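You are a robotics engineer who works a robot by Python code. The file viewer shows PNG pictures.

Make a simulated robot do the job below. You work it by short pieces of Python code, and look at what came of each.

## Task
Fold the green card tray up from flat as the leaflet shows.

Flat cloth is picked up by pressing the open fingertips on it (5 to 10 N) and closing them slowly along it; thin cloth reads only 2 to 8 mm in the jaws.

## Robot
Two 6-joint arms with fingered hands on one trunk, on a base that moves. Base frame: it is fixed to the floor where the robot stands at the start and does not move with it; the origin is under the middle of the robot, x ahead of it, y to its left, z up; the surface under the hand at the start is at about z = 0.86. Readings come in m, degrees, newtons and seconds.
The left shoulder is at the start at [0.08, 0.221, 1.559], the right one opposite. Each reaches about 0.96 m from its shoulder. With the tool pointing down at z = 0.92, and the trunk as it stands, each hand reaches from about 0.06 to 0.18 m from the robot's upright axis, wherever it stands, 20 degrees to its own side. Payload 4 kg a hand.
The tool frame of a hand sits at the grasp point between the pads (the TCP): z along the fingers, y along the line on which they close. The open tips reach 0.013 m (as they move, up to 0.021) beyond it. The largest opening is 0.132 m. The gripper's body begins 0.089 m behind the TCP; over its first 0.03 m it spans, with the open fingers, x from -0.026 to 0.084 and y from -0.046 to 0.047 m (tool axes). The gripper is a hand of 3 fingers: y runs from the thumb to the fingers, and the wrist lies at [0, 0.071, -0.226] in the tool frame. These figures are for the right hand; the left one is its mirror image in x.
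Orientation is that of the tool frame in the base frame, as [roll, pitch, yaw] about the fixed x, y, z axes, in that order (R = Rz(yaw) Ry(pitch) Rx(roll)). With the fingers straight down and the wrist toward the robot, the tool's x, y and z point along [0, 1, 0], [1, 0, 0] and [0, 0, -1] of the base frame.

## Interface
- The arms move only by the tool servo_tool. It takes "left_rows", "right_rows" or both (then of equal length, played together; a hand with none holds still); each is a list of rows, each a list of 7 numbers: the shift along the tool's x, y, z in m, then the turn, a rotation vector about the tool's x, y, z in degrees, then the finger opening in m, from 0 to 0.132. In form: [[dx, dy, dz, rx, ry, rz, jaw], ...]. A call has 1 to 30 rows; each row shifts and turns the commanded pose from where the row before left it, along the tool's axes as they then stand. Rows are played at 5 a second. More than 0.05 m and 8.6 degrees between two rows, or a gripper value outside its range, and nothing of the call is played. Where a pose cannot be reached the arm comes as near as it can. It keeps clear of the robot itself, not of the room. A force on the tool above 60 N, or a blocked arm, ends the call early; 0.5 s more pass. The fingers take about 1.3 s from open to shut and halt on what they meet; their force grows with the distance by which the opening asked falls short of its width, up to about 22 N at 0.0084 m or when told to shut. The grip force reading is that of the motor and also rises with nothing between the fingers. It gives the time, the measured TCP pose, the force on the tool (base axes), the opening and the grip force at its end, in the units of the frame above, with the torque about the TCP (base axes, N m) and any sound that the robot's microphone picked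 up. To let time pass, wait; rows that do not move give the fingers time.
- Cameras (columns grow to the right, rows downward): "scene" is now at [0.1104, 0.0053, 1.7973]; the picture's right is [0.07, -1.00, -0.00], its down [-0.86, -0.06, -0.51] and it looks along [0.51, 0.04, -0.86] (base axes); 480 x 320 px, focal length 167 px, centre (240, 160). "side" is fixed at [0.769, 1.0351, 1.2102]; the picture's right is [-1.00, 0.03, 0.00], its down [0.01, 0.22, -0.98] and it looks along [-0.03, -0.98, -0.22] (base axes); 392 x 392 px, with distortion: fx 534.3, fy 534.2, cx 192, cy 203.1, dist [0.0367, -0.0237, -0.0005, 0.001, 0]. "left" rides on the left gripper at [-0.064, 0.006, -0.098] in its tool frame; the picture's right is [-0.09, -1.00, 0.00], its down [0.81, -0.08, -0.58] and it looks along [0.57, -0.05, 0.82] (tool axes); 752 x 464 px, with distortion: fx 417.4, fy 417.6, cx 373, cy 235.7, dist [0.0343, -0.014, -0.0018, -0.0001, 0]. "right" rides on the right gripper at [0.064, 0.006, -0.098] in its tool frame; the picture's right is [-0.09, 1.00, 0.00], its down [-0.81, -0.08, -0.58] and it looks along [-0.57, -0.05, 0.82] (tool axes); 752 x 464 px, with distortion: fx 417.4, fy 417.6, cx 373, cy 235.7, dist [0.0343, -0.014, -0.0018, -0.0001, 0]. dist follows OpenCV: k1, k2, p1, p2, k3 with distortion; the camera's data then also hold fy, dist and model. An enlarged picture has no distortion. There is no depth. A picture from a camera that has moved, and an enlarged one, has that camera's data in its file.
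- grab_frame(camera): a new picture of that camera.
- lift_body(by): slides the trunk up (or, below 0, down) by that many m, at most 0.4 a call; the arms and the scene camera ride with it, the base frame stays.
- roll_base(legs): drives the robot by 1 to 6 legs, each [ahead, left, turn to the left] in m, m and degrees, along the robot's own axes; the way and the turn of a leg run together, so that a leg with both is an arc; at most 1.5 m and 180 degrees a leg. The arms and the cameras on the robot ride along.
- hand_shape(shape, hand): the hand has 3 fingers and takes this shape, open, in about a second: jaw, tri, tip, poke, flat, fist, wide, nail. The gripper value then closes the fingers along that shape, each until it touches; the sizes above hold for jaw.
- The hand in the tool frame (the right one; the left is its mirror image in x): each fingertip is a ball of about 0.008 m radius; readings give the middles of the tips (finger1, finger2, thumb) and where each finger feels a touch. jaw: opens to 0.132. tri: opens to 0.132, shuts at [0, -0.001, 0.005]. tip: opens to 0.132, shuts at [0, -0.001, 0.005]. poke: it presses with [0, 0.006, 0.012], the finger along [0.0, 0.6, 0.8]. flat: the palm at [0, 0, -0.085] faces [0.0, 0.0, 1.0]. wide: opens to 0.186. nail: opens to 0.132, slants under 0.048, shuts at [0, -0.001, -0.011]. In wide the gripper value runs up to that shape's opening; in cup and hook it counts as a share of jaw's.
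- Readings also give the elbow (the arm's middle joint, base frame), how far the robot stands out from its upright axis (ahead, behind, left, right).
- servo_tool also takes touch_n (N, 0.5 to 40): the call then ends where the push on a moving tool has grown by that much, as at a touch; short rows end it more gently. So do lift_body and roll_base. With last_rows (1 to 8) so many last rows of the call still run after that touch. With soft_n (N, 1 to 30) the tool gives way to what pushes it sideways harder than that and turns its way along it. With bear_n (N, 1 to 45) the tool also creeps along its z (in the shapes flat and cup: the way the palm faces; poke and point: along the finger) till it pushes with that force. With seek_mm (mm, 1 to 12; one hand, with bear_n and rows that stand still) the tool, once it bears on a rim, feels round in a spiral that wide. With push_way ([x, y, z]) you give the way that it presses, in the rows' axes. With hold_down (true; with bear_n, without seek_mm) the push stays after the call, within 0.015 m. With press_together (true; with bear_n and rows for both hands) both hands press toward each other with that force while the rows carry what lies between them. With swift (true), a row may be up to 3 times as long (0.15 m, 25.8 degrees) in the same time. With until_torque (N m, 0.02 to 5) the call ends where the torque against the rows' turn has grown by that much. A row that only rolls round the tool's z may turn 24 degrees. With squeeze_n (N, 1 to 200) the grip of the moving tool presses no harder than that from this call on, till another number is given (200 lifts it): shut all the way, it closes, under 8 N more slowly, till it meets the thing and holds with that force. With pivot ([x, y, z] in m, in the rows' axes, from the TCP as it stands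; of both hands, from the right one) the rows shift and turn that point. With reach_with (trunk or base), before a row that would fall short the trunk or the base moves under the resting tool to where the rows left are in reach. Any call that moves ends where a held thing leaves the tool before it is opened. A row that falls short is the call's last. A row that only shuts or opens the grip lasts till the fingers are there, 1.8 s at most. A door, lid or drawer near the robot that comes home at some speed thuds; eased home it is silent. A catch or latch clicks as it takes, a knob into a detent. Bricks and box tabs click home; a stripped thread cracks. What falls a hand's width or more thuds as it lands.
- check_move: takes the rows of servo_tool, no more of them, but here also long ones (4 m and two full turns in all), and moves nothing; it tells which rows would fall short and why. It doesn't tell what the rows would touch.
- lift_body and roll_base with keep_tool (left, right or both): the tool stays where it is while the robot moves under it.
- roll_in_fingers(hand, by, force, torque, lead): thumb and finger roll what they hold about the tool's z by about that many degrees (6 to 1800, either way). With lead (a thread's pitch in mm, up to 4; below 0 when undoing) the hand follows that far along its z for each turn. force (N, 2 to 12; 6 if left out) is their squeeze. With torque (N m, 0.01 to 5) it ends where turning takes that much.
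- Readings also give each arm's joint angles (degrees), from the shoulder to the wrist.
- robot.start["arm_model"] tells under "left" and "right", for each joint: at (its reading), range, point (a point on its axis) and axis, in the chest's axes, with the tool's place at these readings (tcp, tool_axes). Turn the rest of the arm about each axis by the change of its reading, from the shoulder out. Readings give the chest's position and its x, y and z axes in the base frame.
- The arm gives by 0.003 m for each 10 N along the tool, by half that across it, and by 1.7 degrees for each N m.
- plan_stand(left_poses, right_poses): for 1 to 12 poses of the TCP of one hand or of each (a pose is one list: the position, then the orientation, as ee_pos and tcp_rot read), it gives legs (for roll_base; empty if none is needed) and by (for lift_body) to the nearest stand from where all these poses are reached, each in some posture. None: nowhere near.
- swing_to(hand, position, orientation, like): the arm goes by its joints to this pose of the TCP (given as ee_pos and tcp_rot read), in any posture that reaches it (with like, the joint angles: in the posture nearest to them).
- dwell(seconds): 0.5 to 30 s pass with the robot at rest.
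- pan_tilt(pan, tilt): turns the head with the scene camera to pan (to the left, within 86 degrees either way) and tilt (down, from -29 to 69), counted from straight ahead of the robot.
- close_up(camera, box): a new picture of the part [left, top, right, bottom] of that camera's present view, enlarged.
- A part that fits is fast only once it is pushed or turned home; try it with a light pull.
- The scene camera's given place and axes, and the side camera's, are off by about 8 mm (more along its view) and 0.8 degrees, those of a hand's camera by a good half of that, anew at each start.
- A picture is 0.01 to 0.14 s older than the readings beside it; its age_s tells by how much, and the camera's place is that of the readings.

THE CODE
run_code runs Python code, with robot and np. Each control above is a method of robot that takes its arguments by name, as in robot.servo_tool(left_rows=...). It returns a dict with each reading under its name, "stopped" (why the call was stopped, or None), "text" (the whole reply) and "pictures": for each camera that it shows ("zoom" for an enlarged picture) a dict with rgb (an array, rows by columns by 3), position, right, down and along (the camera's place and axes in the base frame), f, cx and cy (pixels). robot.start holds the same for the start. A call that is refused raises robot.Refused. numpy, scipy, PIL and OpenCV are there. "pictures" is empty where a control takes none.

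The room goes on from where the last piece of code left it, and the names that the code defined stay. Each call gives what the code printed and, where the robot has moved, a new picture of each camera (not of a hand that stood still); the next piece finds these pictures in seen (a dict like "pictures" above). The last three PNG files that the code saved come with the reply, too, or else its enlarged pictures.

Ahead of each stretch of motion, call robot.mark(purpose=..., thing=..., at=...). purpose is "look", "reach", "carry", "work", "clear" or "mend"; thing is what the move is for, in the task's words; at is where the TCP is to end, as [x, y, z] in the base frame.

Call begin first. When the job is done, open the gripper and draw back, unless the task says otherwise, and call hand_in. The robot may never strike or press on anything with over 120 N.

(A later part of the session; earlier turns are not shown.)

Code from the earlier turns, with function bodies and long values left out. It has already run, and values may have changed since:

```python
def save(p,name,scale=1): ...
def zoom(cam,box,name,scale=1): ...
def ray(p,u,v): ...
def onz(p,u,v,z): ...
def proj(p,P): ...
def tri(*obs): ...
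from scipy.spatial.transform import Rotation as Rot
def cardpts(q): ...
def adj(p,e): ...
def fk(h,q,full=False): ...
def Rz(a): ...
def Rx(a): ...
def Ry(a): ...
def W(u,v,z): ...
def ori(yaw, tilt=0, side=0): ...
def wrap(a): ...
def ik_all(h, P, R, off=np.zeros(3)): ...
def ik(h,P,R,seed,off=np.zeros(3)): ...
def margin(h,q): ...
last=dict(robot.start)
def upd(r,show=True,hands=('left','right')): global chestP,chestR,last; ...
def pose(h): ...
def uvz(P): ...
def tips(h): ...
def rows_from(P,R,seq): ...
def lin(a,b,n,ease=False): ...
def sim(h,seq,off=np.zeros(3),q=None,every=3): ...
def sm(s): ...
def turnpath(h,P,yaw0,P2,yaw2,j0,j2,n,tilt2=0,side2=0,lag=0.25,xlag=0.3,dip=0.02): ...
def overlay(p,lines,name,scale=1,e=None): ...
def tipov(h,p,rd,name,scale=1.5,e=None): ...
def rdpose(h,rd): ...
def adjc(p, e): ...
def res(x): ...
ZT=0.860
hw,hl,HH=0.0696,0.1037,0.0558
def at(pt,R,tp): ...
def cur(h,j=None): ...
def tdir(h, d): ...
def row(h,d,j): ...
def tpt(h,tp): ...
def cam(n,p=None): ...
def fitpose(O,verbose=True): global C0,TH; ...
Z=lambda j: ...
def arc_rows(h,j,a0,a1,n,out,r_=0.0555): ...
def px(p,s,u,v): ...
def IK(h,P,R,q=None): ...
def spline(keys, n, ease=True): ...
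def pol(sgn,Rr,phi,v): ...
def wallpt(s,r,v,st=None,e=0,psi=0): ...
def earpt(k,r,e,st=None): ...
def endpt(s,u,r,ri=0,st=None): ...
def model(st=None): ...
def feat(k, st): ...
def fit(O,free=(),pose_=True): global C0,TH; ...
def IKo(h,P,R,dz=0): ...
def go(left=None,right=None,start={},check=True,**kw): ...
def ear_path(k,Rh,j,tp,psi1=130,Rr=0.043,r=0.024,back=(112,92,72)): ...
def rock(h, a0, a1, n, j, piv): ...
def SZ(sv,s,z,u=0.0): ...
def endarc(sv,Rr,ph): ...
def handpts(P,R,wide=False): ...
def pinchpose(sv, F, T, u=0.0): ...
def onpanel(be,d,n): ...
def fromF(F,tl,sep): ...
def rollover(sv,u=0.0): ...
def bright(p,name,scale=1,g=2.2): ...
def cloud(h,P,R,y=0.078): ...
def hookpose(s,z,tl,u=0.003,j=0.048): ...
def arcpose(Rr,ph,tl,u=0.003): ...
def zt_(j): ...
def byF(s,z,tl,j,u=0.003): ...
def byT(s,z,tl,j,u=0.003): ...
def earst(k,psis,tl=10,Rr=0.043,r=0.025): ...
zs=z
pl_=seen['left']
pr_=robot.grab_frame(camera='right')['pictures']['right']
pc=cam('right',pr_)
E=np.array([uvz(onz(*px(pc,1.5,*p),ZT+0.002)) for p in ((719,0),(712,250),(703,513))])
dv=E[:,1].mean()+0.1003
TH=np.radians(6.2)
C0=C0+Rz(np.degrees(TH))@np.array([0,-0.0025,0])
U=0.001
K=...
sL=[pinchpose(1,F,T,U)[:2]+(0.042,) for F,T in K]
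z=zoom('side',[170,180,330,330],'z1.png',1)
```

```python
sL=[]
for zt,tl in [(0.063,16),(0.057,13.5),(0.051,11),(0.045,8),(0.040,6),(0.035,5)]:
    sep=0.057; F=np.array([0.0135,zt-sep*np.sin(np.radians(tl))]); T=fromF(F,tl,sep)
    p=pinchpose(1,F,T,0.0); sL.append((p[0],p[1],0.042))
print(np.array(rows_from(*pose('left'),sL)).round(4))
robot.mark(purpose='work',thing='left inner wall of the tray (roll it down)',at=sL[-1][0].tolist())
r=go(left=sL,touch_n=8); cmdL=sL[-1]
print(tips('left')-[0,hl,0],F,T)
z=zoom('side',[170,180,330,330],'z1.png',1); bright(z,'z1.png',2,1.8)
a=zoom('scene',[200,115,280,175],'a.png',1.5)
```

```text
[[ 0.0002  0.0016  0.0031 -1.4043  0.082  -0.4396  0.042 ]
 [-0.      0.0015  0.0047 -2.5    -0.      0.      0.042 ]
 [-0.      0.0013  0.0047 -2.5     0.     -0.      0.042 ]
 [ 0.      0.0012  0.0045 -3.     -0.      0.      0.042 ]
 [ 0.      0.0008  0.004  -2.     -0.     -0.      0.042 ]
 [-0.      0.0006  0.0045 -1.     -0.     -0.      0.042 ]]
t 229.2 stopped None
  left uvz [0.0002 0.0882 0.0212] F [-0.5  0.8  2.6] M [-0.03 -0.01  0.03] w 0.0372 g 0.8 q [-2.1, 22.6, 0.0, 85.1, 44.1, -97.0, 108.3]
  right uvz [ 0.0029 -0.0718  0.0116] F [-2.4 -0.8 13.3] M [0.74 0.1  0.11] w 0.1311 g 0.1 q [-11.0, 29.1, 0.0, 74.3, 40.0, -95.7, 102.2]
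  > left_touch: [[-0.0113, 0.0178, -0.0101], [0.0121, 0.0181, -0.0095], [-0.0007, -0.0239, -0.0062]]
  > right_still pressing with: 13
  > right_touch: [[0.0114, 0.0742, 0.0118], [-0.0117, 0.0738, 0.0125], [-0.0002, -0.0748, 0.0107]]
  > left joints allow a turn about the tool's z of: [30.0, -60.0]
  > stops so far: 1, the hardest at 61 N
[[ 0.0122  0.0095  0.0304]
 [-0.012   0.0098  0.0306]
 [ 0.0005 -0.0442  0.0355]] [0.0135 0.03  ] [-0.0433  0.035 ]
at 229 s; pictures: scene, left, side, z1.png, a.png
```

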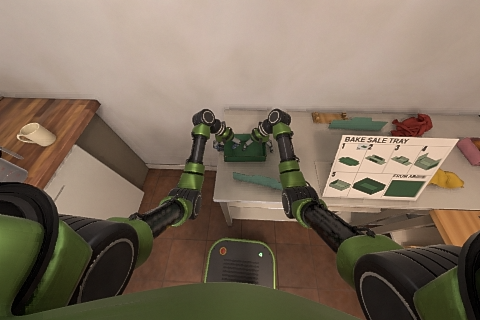

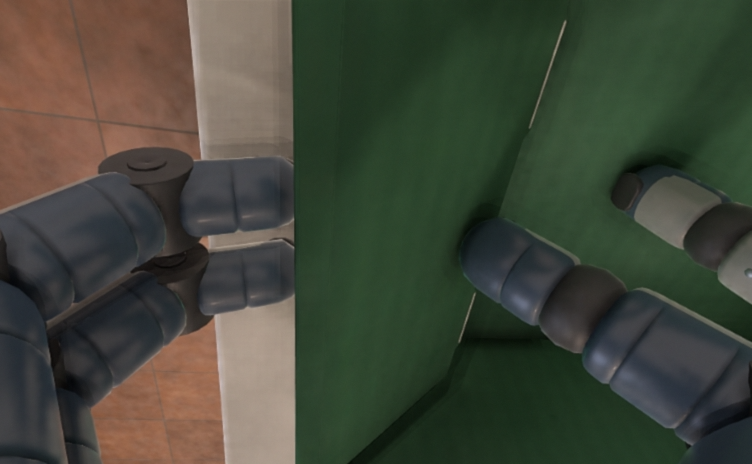

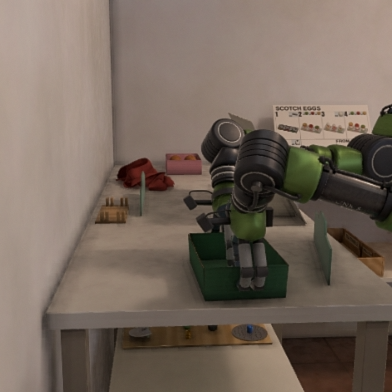

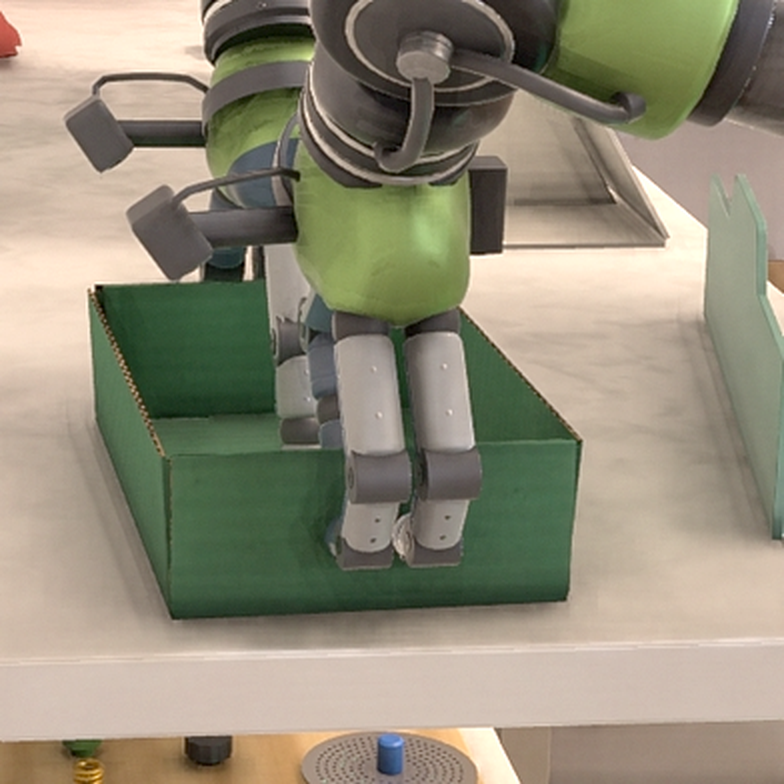

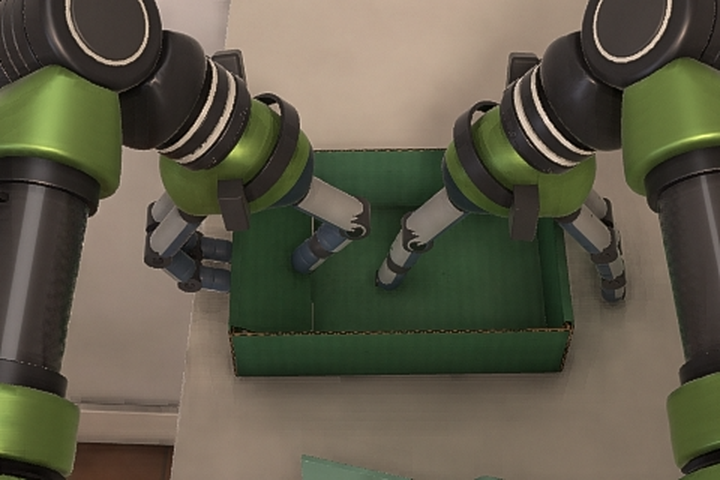

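```python
K=[((0.0115,0.028),(-0.038,0.0315)),((0.0115,0.0265),(-0.031,0.028)),((0.011,0.025),(-0.024,0.0255)),((0.0105,0.024),(-0.018,0.024)),((0.0095,0.0232),(-0.0135,0.023)),((0.008,0.023),(-0.010,0.0225))]
sL=[pinchpose(1,F,T,u_) for (F,T),u_ in zip(K,(0.001,0.002,0.003,0.004,0.005,0.005))]
sL[-1]=sL[-1][:2]+(0.0,); sL+=[sL[-1]]*2
print(np.array(rows_from(*cmdL[:2],sL)).round(4))
robot.mark(purpose='work',thing='left inner wall of the tray (press it out against the ears)',at=sL[-1][0].tolist())
r=go(left=sL,start={'left':cmdL},squeeze_n=12); cmdL=sL[-1]
print(tips('left')-[0,hl,0],last['left_fingertips'])
a=zoom('scene',[200,115,280,175],'a.png',1.5)
z=zoom('left',[290,0,480,230],'z1.png',1); bright(z,'z1.png',1.3,2.8)
```

```text
[[-0.001   0.0021  0.0025 -1.0601  0.      0.      0.0336]
 [-0.001   0.0041  0.0021 -2.158  -0.      0.      0.0265]
 [-0.001   0.0036  0.0018 -1.4056 -0.     -0.      0.019 ]
 [-0.001   0.003   0.0011 -1.0799  0.      0.      0.0125]
 [-0.001   0.0019  0.0008 -0.8347  0.     -0.      0.007 ]
 [-0.      0.0013  0.0003 -1.5765 -0.     -0.      0.    ]
 [ 0.      0.      0.      0.      0.      0.      0.    ]
 [ 0.      0.      0.      0.      0.      0.      0.    ]]
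t 231.5 stopped None
  left uvz [0.0064 0.1024 0.0118] F [ 0.7 -2.5  0.8] M [ 0.04  0.01 -0.01] w 0.0238 g 4.9 q [-3.9, 24.0, 0.0, 83.0, 35.9, -98.3, 108.3]
  right uvz [ 0.003  -0.072   0.0113] F [-1.3 -1.2 13.6] M [0.7  0.08 0.15] w 0.1309 g 0.1 q [-11.0, 29.1, 0.0, 74.3, 40.0, -95.7, 102.2]
  > left_mean force: [-0.68, -1.9, -0.17]
  > left_touch: [-, -, [0.0003, -0.0148, -0.01]]
  > right_mean force: [-1.85, 0.27, 12.45]
  > right_still pressing with: 13
  > right_touch: [[0.0117, 0.0745, 0.012], [-0.012, 0.0741, 0.0114], [0.0006, -0.0767, 0.0107]]
  > left joints allow a turn about the tool's z of: [30.0, -60.0]
  > stops so far: 1, the hardest at 61 N
[[ 0.0175  0.0138  0.0244]
 [-0.0057  0.0156  0.0251]
 [ 0.0064 -0.0232  0.0231]] [[-0.0111, 0.0159, -0.0116], [0.0121, 0.0177, -0.012], [0.0, -0.0211, -0.0128]]
at 232 s; pictures: scene, left, side, a.png, z1.png
```

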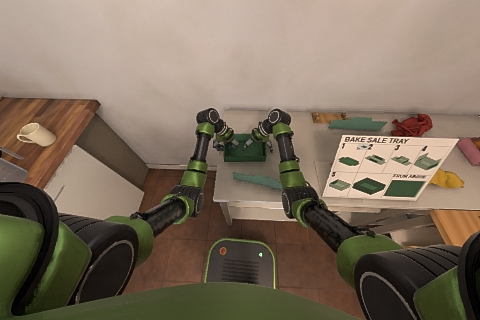

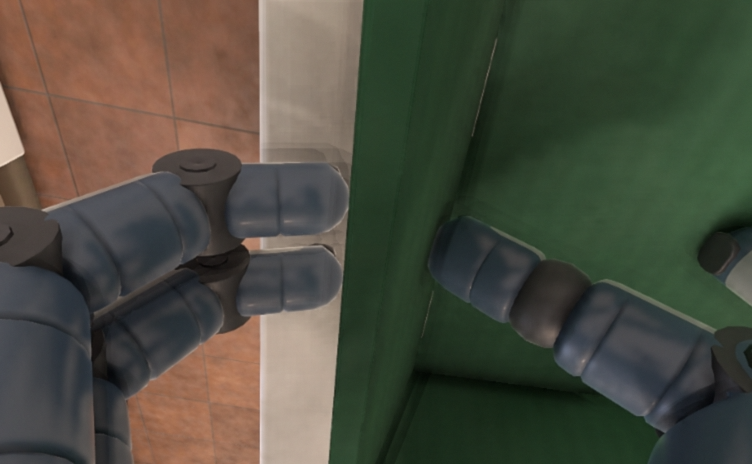

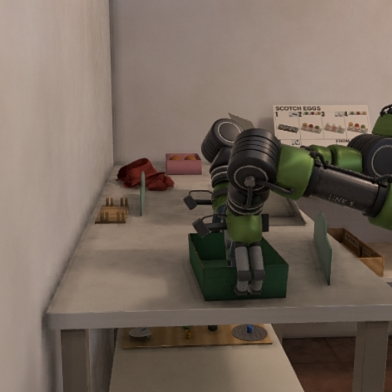

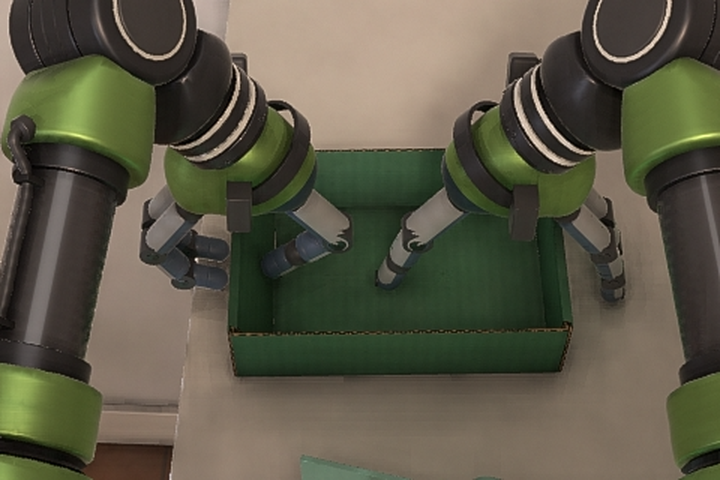

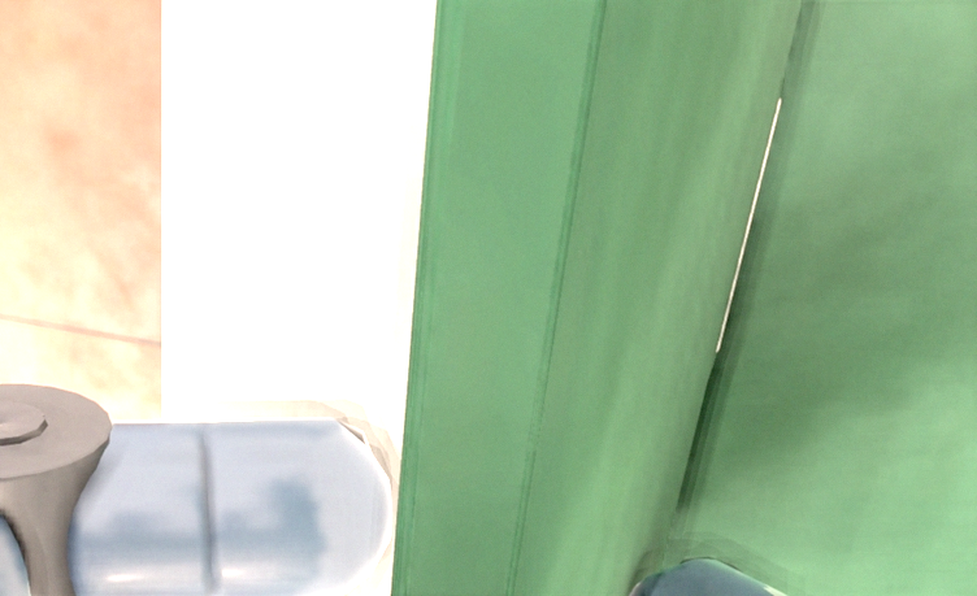

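```python
r=upd(robot.servo_tool(left_rows=[Z(0.0)],squeeze_n=200))
print(tips('left')-[0,hl,0],last['left_fingertips'])
a=zoom('scene',[200,115,280,175],'a.png',1.5)
z=zoom('left',[290,0,480,230],'z1.png',1); bright(z,'z1.png',1.3,2.8)
```

```text
t 235.0 stopped None
  left uvz [0.0064 0.1026 0.0117] F [-0.6 -3.   0.2] M [ 0.02 -0.02  0.  ] w 0.0208 g 6.7 q [-3.9, 24.0, 0.0, 83.0, 35.9, -98.2, 108.3]
  right uvz [ 0.0028 -0.071   0.0125] F [-2.5  1.6 13.5] M [0.58 0.1  0.1 ] w 0.1309 g 0.0 q [-11.1, 29.1, 0.0, 74.3, 39.9, -95.7, 102.2]
  > left_mean force: [-0.34, -3.42, -0.15]
  > left_touch: [-, -, [0.0002, -0.0134, -0.0106]]
  > right_mean force: [-1.36, 0.07, 12.66]
  > right_still pressing with: 13
  > right_touch: [[0.0108, 0.0753, 0.0121], [-0.012, 0.0747, 0.0121], [-0.0003, -0.0745, 0.0102]]
  > left joints allow a turn about the tool's z of: [30.0, -60.0]
  > stops so far: 1, the hardest at 61 N
[[ 0.0187  0.0119  0.0247]
 [-0.0062  0.0135  0.0248]
 [ 0.0058 -0.0217  0.0232]] [[-0.0123, 0.0138, -0.0121], [0.0127, 0.0154, -0.012], [0.0006, -0.0198, -0.0129]]
at 235 s; pictures: scene, left, side, a.png, z1.png
```

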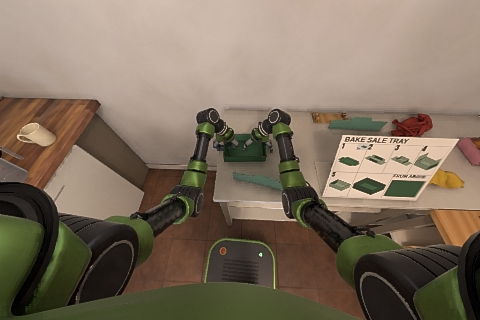

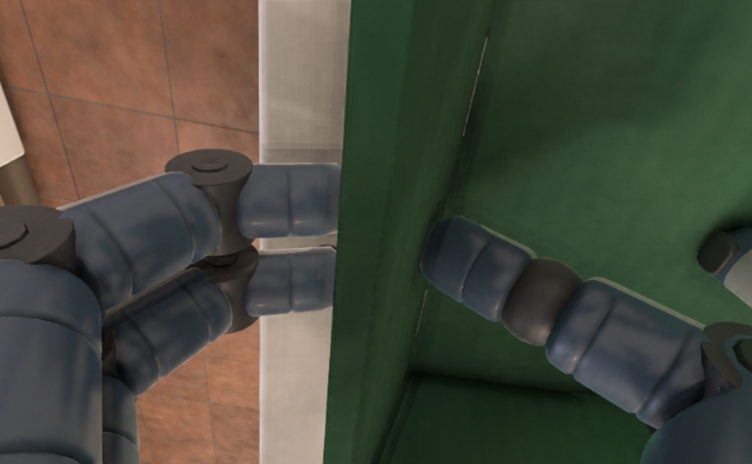

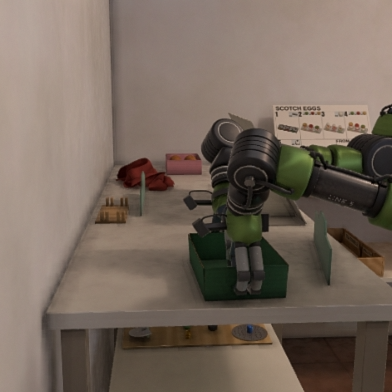

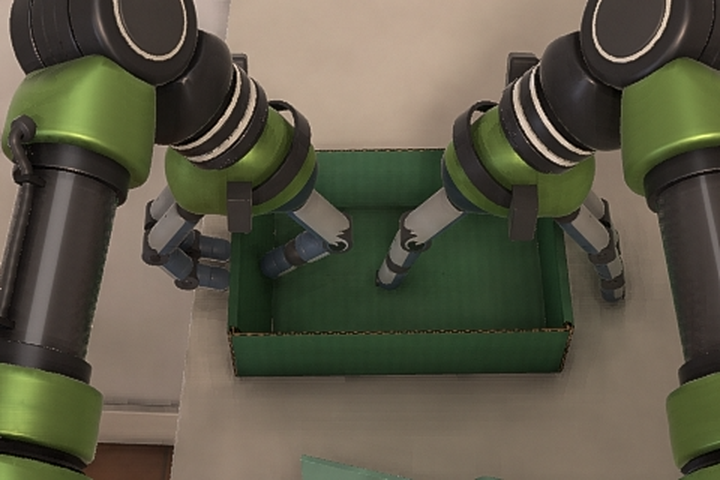

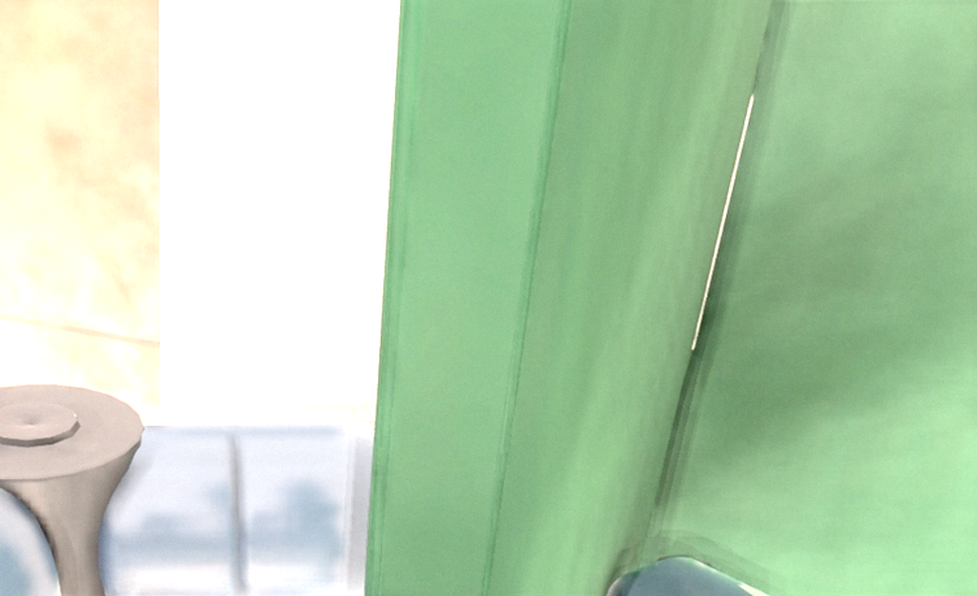

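```python
r=upd(robot.servo_tool(left_rows=[row('left',(0,-0.003,0),0.0),Z(0.0),Z(0.0),Z(0.0)]))
print(tips('left')-[0,hl,0],last['left_fingertips'])
z=zoom('left',[290,0,480,230],'z1.png',1); bright(z,'z1.png',1.3,2.8)
```

```text
t 236.9 stopped None
  left uvz [0.0056 0.1039 0.01  ] F [-0.3  2.6 -0.2] M [-0.03 -0.01 -0.02] w 0.0083 g 21.2 q [-4.0, 24.1, 0.0, 82.7, 35.9, -98.0, 108.3]
  right uvz [ 0.0028 -0.0698  0.013 ] F [-1.9 -1.4 13.8] M [0.76 0.11 0.05] w 0.1314 g 0.1 q [-10.9, 29.1, 0.0, 74.4, 40.1, -95.7, 102.3]
  > left_mean force: [-1.12, 1.52, 0.12]
  > left_touch: [[-0.0106, 0.0024, -0.0133], [0.012, 0.0027, -0.0127], [0.0, -0.0029, -0.015]]
  > right_mean force: [-1.66, -0.73, 13.47]
  > right_still pressing with: 13
  > right_touch: [[0.0107, 0.0737, 0.0129], [-0.0114, 0.0737, 0.0122], [0.0003, -0.0722, 0.01]]
  > left joints allow a turn about the tool's z of: [30.0, -60.0]
  > stops so far: 1, the hardest at 61 N
[[ 0.0177  0.0077  0.023 ]
 [-0.0065  0.0087  0.0234]
 [ 0.0056 -0.0108  0.0257]] [[-0.012, 0.0083, -0.0125], [0.0122, 0.0094, -0.0127], [0.0001, -0.0099, -0.0164]]
at 237 s; pictures: scene, left, side, z1.png
```

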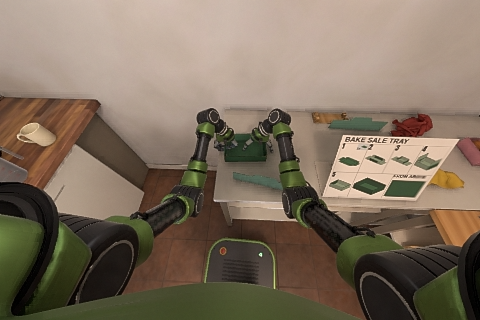

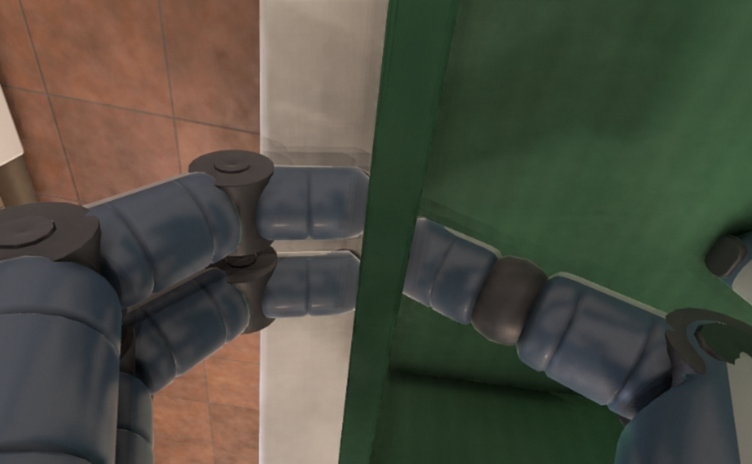

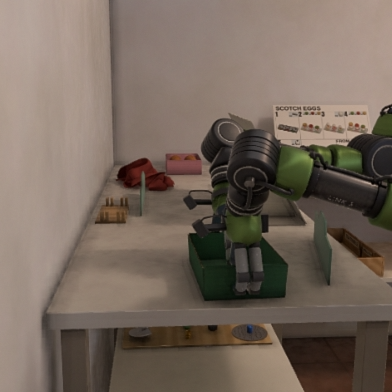

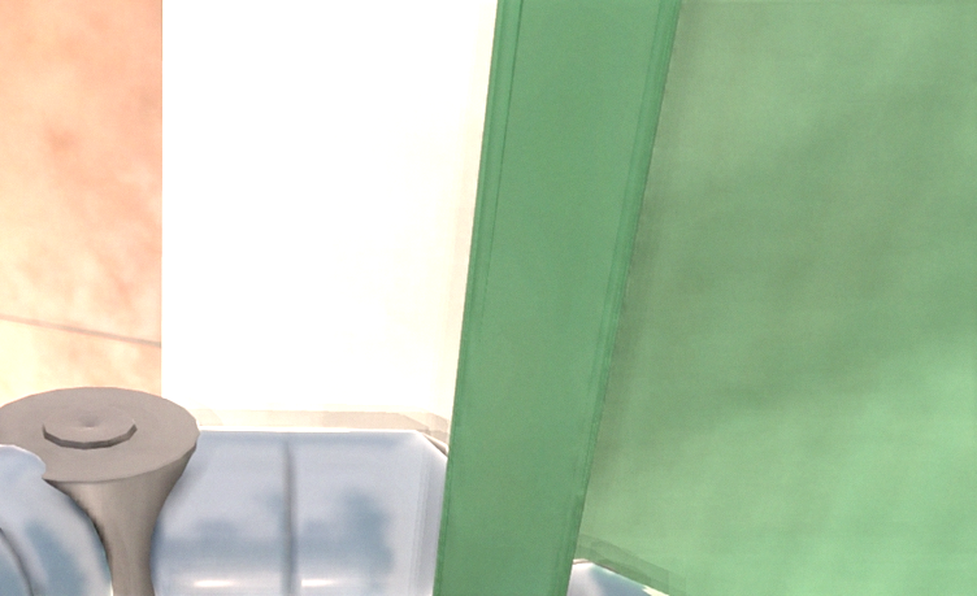

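```python
r=upd(robot.servo_tool(left_rows=[row('left',(0,0.0005,0),0.0),Z(0.0)],squeeze_n=10))
tl_=tips('left'); vc=(tl_[:2,1].mean()+tl_[2,1])/2; print(tl_-[0,hl,0],vc)
P,R=pose('right'); Fv=np.array(last['right_contact_force']); Mv=np.array(last['right_moment'])
Pc=P-np.array([0.00015,0.00015,0.0003])*Fv; Rc=Rot.from_rotvec(-np.radians(1.7*Mv)).as_matrix()@R
RP=ori(-90,0); TWR=np.array([0,-0.0752,0.004])
Ppre=at((-0.042,vc-0.0024,0.079),RP,TWR)
kR=[(Pc,Rc,0.132),(W(0.0,-0.071,0.05),ori(-90,-2),0.132),(W(-0.014,-0.058,0.088),ori(-90,-1),0.132),(W(-0.036,-0.015,0.094),RP,0.132),(Ppre,RP,0.132)]
sR=spline(kR,13)
for s_ in sR: print(uvz(s_[0]))
print(IK('right',Ppre,RP))
robot.mark(purpose='reach',thing='top of the left end wall of the tray',at=Ppre.tolist())
r=go(right=sR,start={'right':(Pc,Rc)})
print(tips('right'),tips('left'))
z=zoom('side',[170,190,310,320],'z1.png',1); bright(z,'z1.png',2,1.8)
a=zoom('scene',[200,115,280,175],'a.png',1.5)
```

```text
t 237.8 stopped None
  left uvz [0.0067 0.1039 0.0109] F [-0.8  5.4  1.3] M [-0.08  0.   -0.01] w 0.0064 g 10.1 q [-3.9, 24.1, 0.0, 82.8, 35.9, -98.1, 108.4]
  right uvz [ 0.0036 -0.0706  0.0122] F [-0.7 -3.6 13.6] M [0.71 0.08 0.05] w 0.131 g 0.0 q [-10.9, 29.1, 0.0, 74.3, 40.1, -95.7, 102.2]
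  > left_touch: [[-0.0109, 0.0029, -0.0126], [0.0126, 0.0027, -0.0122], [0.0005, -0.0038, -0.0141]]
  > right_still pressing with: 13
  > right_touch: [-, [-0.0127, 0.0748, 0.0117], [-0.0002, -0.0738, 0.0108]]
  > left joints allow a turn about the tool's z of: [30.0, -60.0]
  > stops so far: 1, the hardest at 61 N
[[ 0.0187  0.0077  0.0233]
 [-0.0051  0.0076  0.024 ]
 [ 0.0069 -0.0122  0.0244]] 0.10141380019194626
[ 0.0035 -0.0707  0.0166]
[ 0.0027 -0.0711  0.0275]
[ 0.0013 -0.0711  0.0402]
[-0.0007 -0.0707  0.0543]
[-0.0053 -0.0672  0.0716]
[-0.0117 -0.0606  0.0857]
[-0.0188 -0.0514  0.0902]
[-0.0274 -0.0364  0.0927]
[-0.0343 -0.0203  0.0939]
[-0.038  -0.0068  0.0933]
[-0.0404  0.0054  0.0904]
[-0.0416  0.0158  0.0865]
[-0.042   0.0238  0.083 ]
([-21.0, 29.0, 0.0, 86.0, 39.0, -100.0, 118.0], 15)
t 241.1 stopped None
  left uvz [0.0062 0.1024 0.0117] F [-0.2  0.1  3.9] M [-0.06  0.04  0.04] w 0.0049 g 10.0 q [-4.1, 24.1, 0.0, 83.0, 35.9, -98.1, 108.5]
  right uvz [-0.0444  0.0225  0.0807] F [-0.3 -0.7  0.6] M [-0.02 -0.02 -0.01] w 0.1321 g 0.1 q [-21.4, 27.8, 0.0, 88.2, 39.1, -100.5, 118.3]
  > left_touch: [[-0.0112, 0.0009, -0.0128], [0.0121, 0.0022, -0.012], [0.0001, -0.0052, -0.0127]]
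  > right joints allow a turn about the tool's z of: [60.0, -20.0]
  > heard: click, click
  > stops so far: 1, the hardest at 61 N
[[-0.033  -0.0508  0.0748]
 [-0.0556 -0.0511  0.074 ]
 [-0.0435  0.0975  0.0767]] [[ 0.0185  0.1088  0.0238]
 [-0.0055  0.1098  0.0249]
 [ 0.0065  0.0889  0.0235]]
at 241 s; pictures: scene, right, left, side, z1.png, a.png
```

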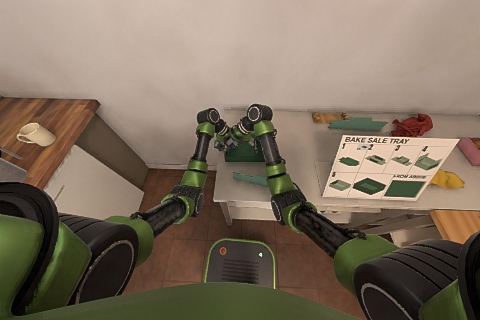

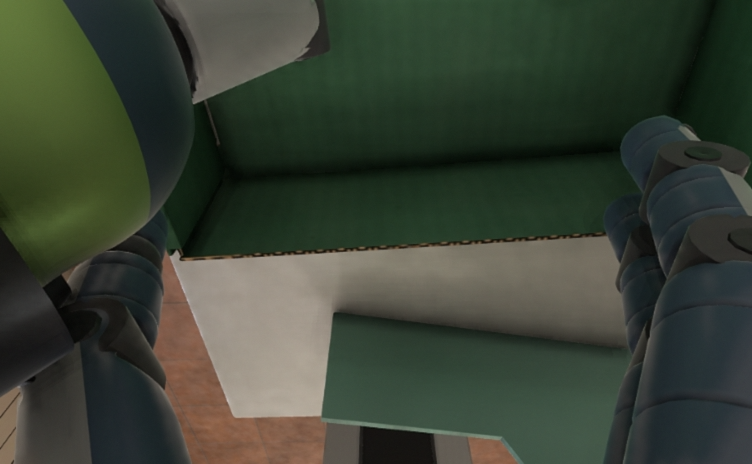

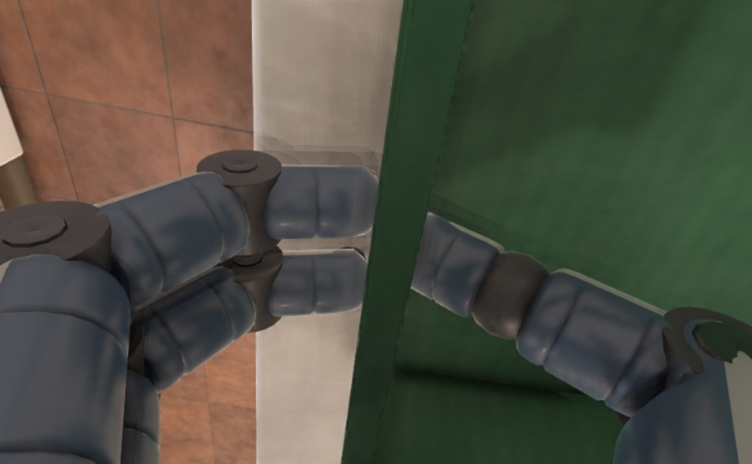

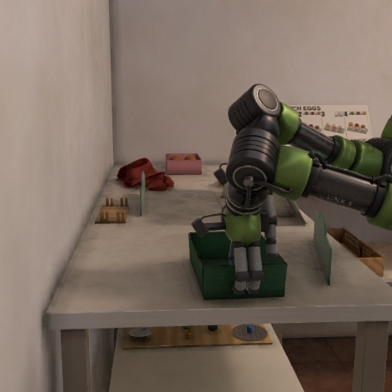

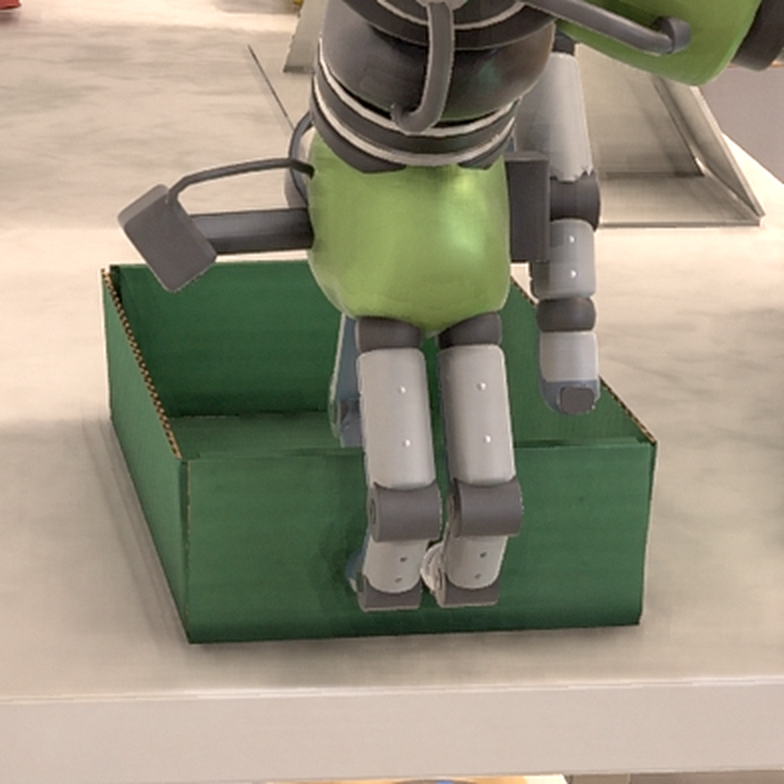

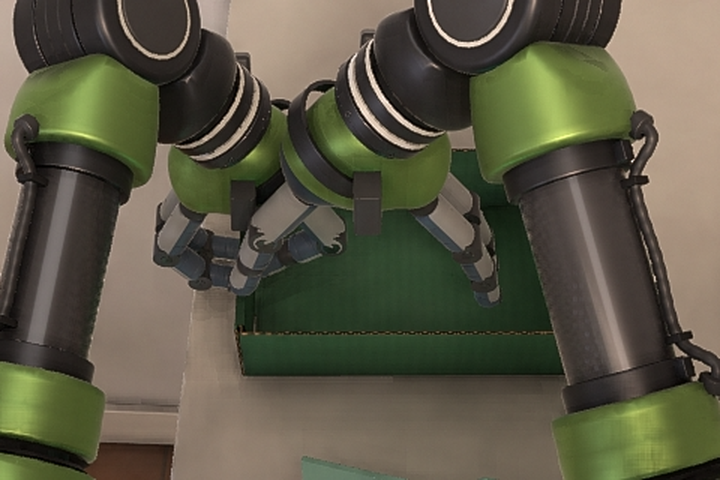

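```python
z1=zoom('right',[150,85,275,200],'z1.png',1); bright(z1,'z1.png',1.3,3.5)
z2=zoom('right',[125,185,250,280],'z2.png',1); bright(z2,'z2.png',1.3,2.8)
z3=zoom('side',[185,225,245,275],'z3.png',1); bright(z3,'z3.png',2,3.0)
```

```text
at 241 s; pictures: z1.png, z2.png, z3.png
```

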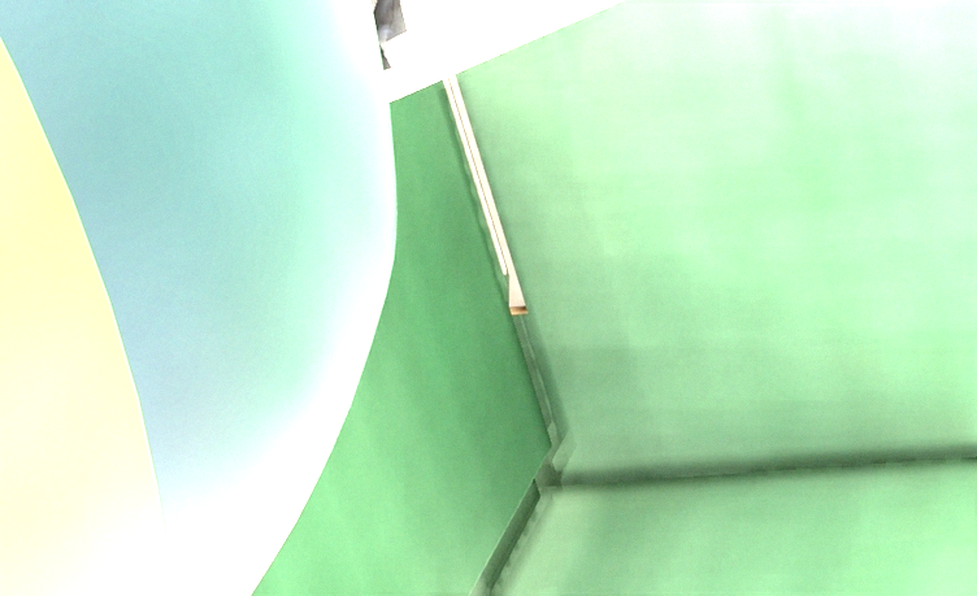

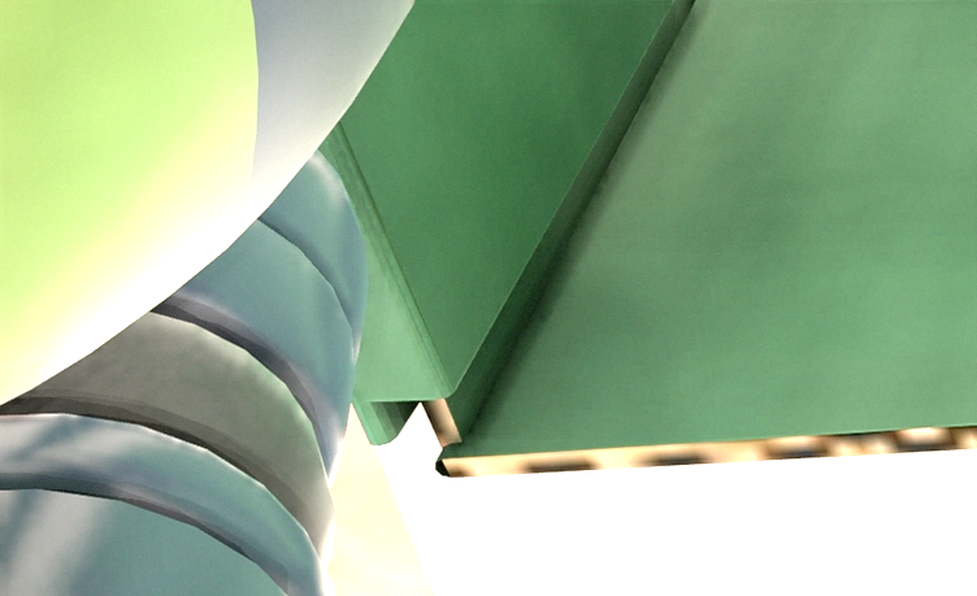

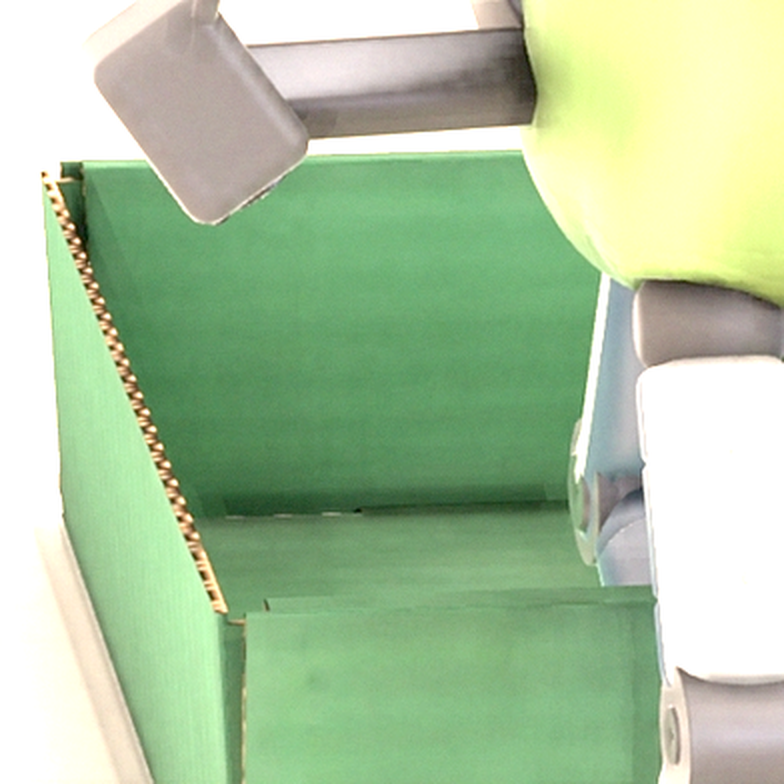

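```python
P,R=pose('right')
robot.mark(purpose='work',thing='top of the left inner wall (press the tabs home)',at=[float(x) for x in P+np.array([0,-0.002,-0.014])])
rows=[row('right',(0.001,0,-0.004),0.132)]*2+[row('right',(0,-0.0004,-0.002),0.132)]*6
r=upd(robot.servo_tool(right_rows=rows,touch_n=12))
print(tips('right'),tips('left'),last['right_fingertips'])
z1=zoom('right',[140,85,265,200],'z1.png',1); bright(z1,'z1.png',1.3,3.0)
z2=zoom('right',[105,205,230,300],'z2.png',1); bright(z2,'z2.png',1.3,2.8)
```

```text
t 243.3 stopped None
  left uvz [0.0061 0.1027 0.0116] F [1.9 0.5 1.8] M [-0.03  0.    0.02] w 0.0049 g 10.1 q [-4.0, 24.2, 0.0, 82.8, 36.0, -98.1, 108.4]
  right uvz [-0.0405  0.0206  0.0659] F [-0.9 -1.6 10.5] M [0.81 0.11 0.07] w 0.1321 g 0.0 q [-20.6, 27.0, 0.0, 86.7, 40.5, -98.3, 116.2]
  > left_touch: [[-0.0117, 0.001, -0.0133], [0.0117, 0.0021, -0.012], [-0.0004, -0.0042, -0.012]]
  > right_touch: [-, -, [0.0, -0.0774, 0.0102]]
  > right joints allow a turn about the tool's z of: [60.0, -30.0]
  > stops so far: 1, the hardest at 61 N
[[-0.0291 -0.0525  0.0582]
 [-0.0517 -0.0527  0.0572]
 [-0.0399  0.0977  0.0652]] [[ 0.0183  0.1091  0.0237]
 [-0.0057  0.1101  0.0248]
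 [ 0.0063  0.0892  0.0234]] [[0.0117, 0.0732, 0.0057], [-0.0109, 0.0736, 0.0066], [0.0001, -0.077, 0.0029]]
at 243 s; pictures: scene, right, side, z1.png, z2.png
```

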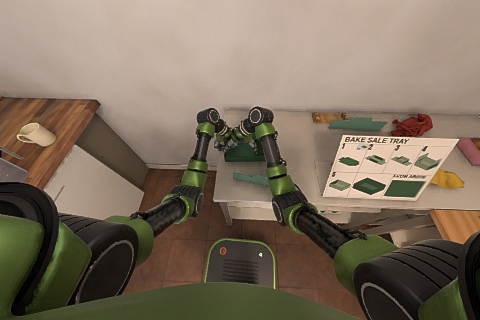

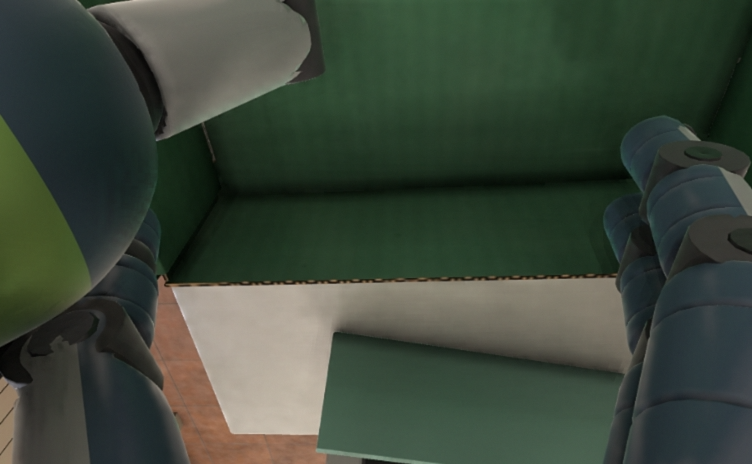

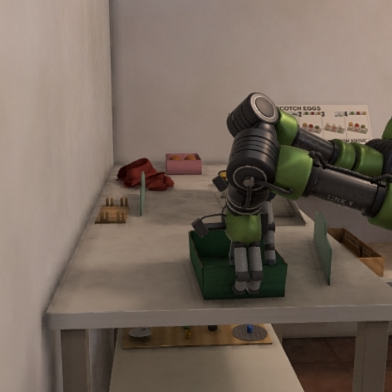

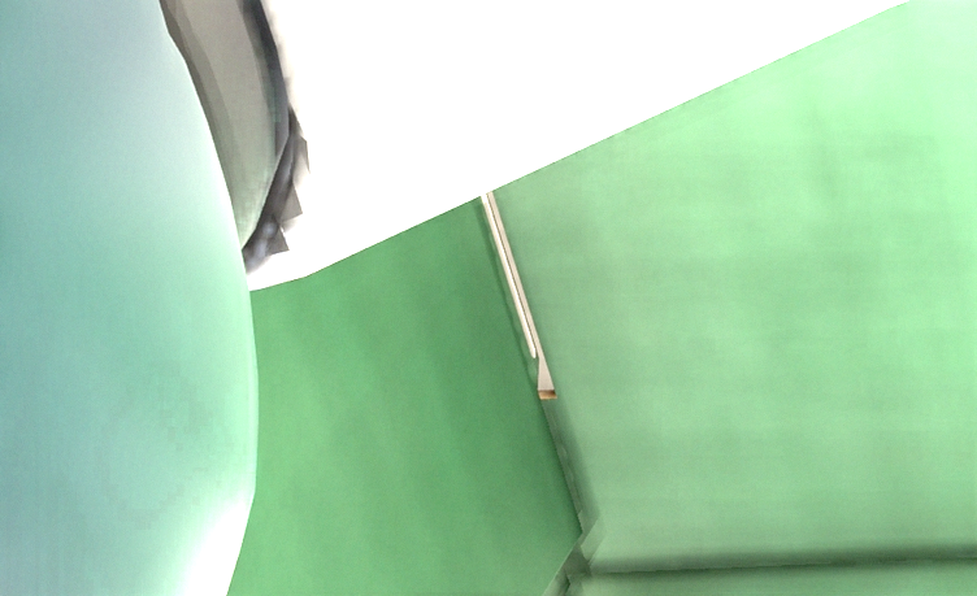

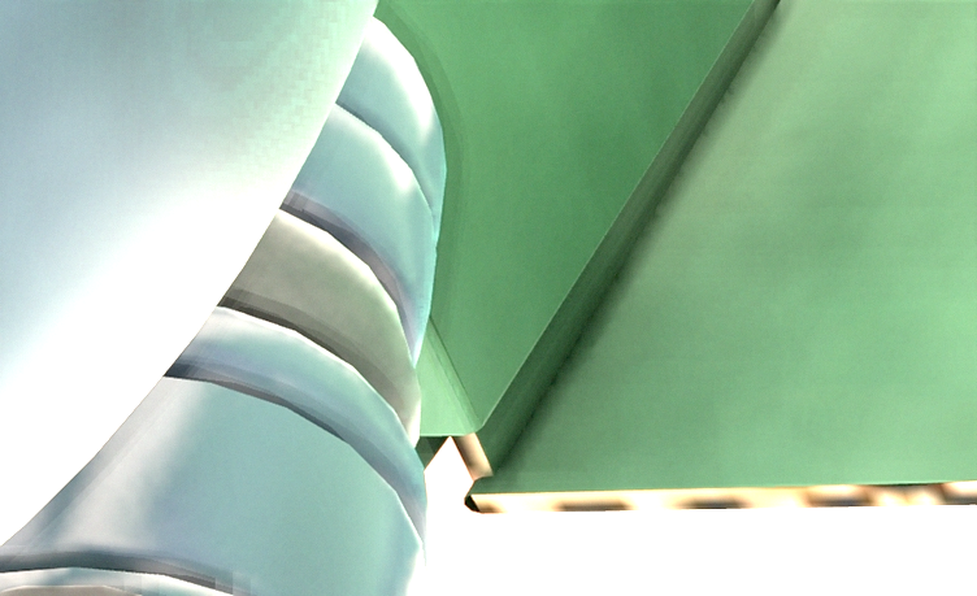

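```python
for h,sv in (('left',1),('right',-1)):
    for yw,sd in ((90,0),(90,15),(90,-15),(70,20),(70,-20)):
        R_=ori(sv*yw,0,sd); P_=W(-0.08,0.17 if sv>0 else -0.13,0.19)
        print(h,yw,sd,R_[:,2].round(2),IK(h,P_,R_))
```

```text
left 90 0 [ 0.  0. -1.] ([5.0, 24.0, 0.0, 116.0, 52.0, -125.0, 128.0], -10)
left 90 15 [-0.26 -0.03 -0.97] ([5.0, 30.0, 0.0, 103.0, 58.0, -130.0, 137.0], -15)
left 90 -15 [ 0.26  0.03 -0.97] ([5.0, 16.0, 0.0, 127.0, 46.0, -118.0, 118.0], -3)
left 70 20 [-0.33  0.08 -0.94] ([2.0, 34.0, 0.0, 94.0, 62.0, -141.0, 128.0], -26)
left 70 -20 [ 0.33 -0.08 -0.94] ([8.0, 17.0, 0.0, 125.0, 57.0, -124.0, 102.0], -9)
right 90 0 [ 0.  0. -1.] ([-5.0, 29.0, 0.0, 106.0, 51.0, -124.0, 122.0], -9)
right 90 15 [ 0.26  0.03 -0.97] ([-5.0, 22.0, 0.0, 118.0, 47.0, -117.0, 113.0], -2)
right 90 -15 [-0.26 -0.03 -0.97] ([-5.0, 36.0, 0.0, 92.0, 55.0, -129.0, 130.0], -14)
right 70 20 [ 0.31  0.15 -0.94] ([-2.0, 23.0, 0.0, 115.0, 56.0, -124.0, 97.0], -9)
right 70 -20 [-0.31 -0.15 -0.94] ([-8.0, 41.0, 0.0, 82.0, 56.0, -140.0, 119.0], -25)
at 243 s; pictures: none, as the robot has not moved
```

```python
for h,sv,v_ in (('left',1,0.13),('right',-1,-0.11)):
    for u_,z_ in ((-0.03,0.17),(-0.05,0.17),(0.0,0.18)):
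        for yw,sd in ((90,20),(90,30),(100,25)):
            R_=ori(sv*yw,0,-sv*sd); P_=W(u_,v_,z_)
            print(h,u_,z_,yw,sd,R_[:,2].round(2),IK(h,P_,R_))
```

```text
left -0.03 0.17 90 20 [ 0.34  0.04 -0.94] ([-1.0, 18.0, 0.0, 119.0, 39.0, -107.0, 112.0], 8)
left -0.03 0.17 90 30 [ 0.5   0.05 -0.87] ([-1.0, 11.0, 0.0, 125.0, 36.0, -99.0, 105.0], 16)
left -0.03 0.17 100 25 [ 0.41  0.12 -0.91] ([-4.0, 14.0, 0.0, 123.0, 30.0, -99.0, 116.0], 16)
left -0.05 0.17 90 20 [ 0.34  0.04 -0.94] ([-1.0, 15.0, 0.0, 123.0, 39.0, -108.0, 113.0], 7)
left -0.05 0.17 90 30 [ 0.5   0.05 -0.87] ([-2.0, 9.0, 0.0, 128.0, 36.0, -99.0, 106.0], 16)
left -0.05 0.17 100 25 [ 0.41  0.12 -0.91] ([-4.0, 11.0, 0.0, 127.0, 30.0, -99.0, 117.0], 16)
left 0.0 0.18 90 20 [ 0.34  0.04 -0.94] ([-0.0, 22.0, 0.0, 114.0, 39.0, -107.0, 111.0], 8)
left 0.0 0.18 90 30 [ 0.5   0.05 -0.87] ([-1.0, 16.0, 0.0, 120.0, 37.0, -99.0, 104.0], 16)
left 0.0 0.18 100 25 [ 0.41  0.12 -0.91] ([-3.0, 18.0, 0.0, 118.0, 30.0, -99.0, 115.0], 16)
right -0.03 0.17 90 20 [ 0.34  0.04 -0.94] ([-7.0, 23.0, 0.0, 110.0, 42.0, -107.0, 106.0], 8)
right -0.03 0.17 90 30 [ 0.5   0.05 -0.87] ([-7.0, 17.0, 0.0, 116.0, 40.0, -100.0, 99.0], 15)
right -0.03 0.17 100 25 [ 0.42 -0.03 -0.91] ([-10.0, 19.0, 0.0, 115.0, 34.0, -99.0, 110.0], 16)
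right -0.05 0.17 90 20 [ 0.34  0.04 -0.94] ([-7.0, 21.0, 0.0, 114.0, 42.0, -108.0, 107.0], 7)
right -0.05 0.17 90 30 [ 0.5   0.05 -0.87] ([-7.0, 14.0, 0.0, 120.0, 40.0, -101.0, 100.0], 14)
right -0.05 0.17 100 25 [ 0.42 -0.03 -0.91] ([-10.0, 16.0, 0.0, 119.0, 34.0, -100.0, 111.0], 15)
right 0.0 0.18 90 20 [ 0.34  0.04 -0.94] ([-7.0, 28.0, 0.0, 104.0, 42.0, -106.0, 105.0], 9)
right 0.0 0.18 90 30 [ 0.5   0.05 -0.87] ([-7.0, 22.0, 0.0, 111.0, 40.0, -99.0, 99.0], 16)
right 0.0 0.18 100 25 [ 0.42 -0.03 -0.91] ([-9.0, 23.0, 0.0, 110.0, 34.0, -98.0, 110.0], 17)
at 243 s; pictures: none, as the robot has not moved
```

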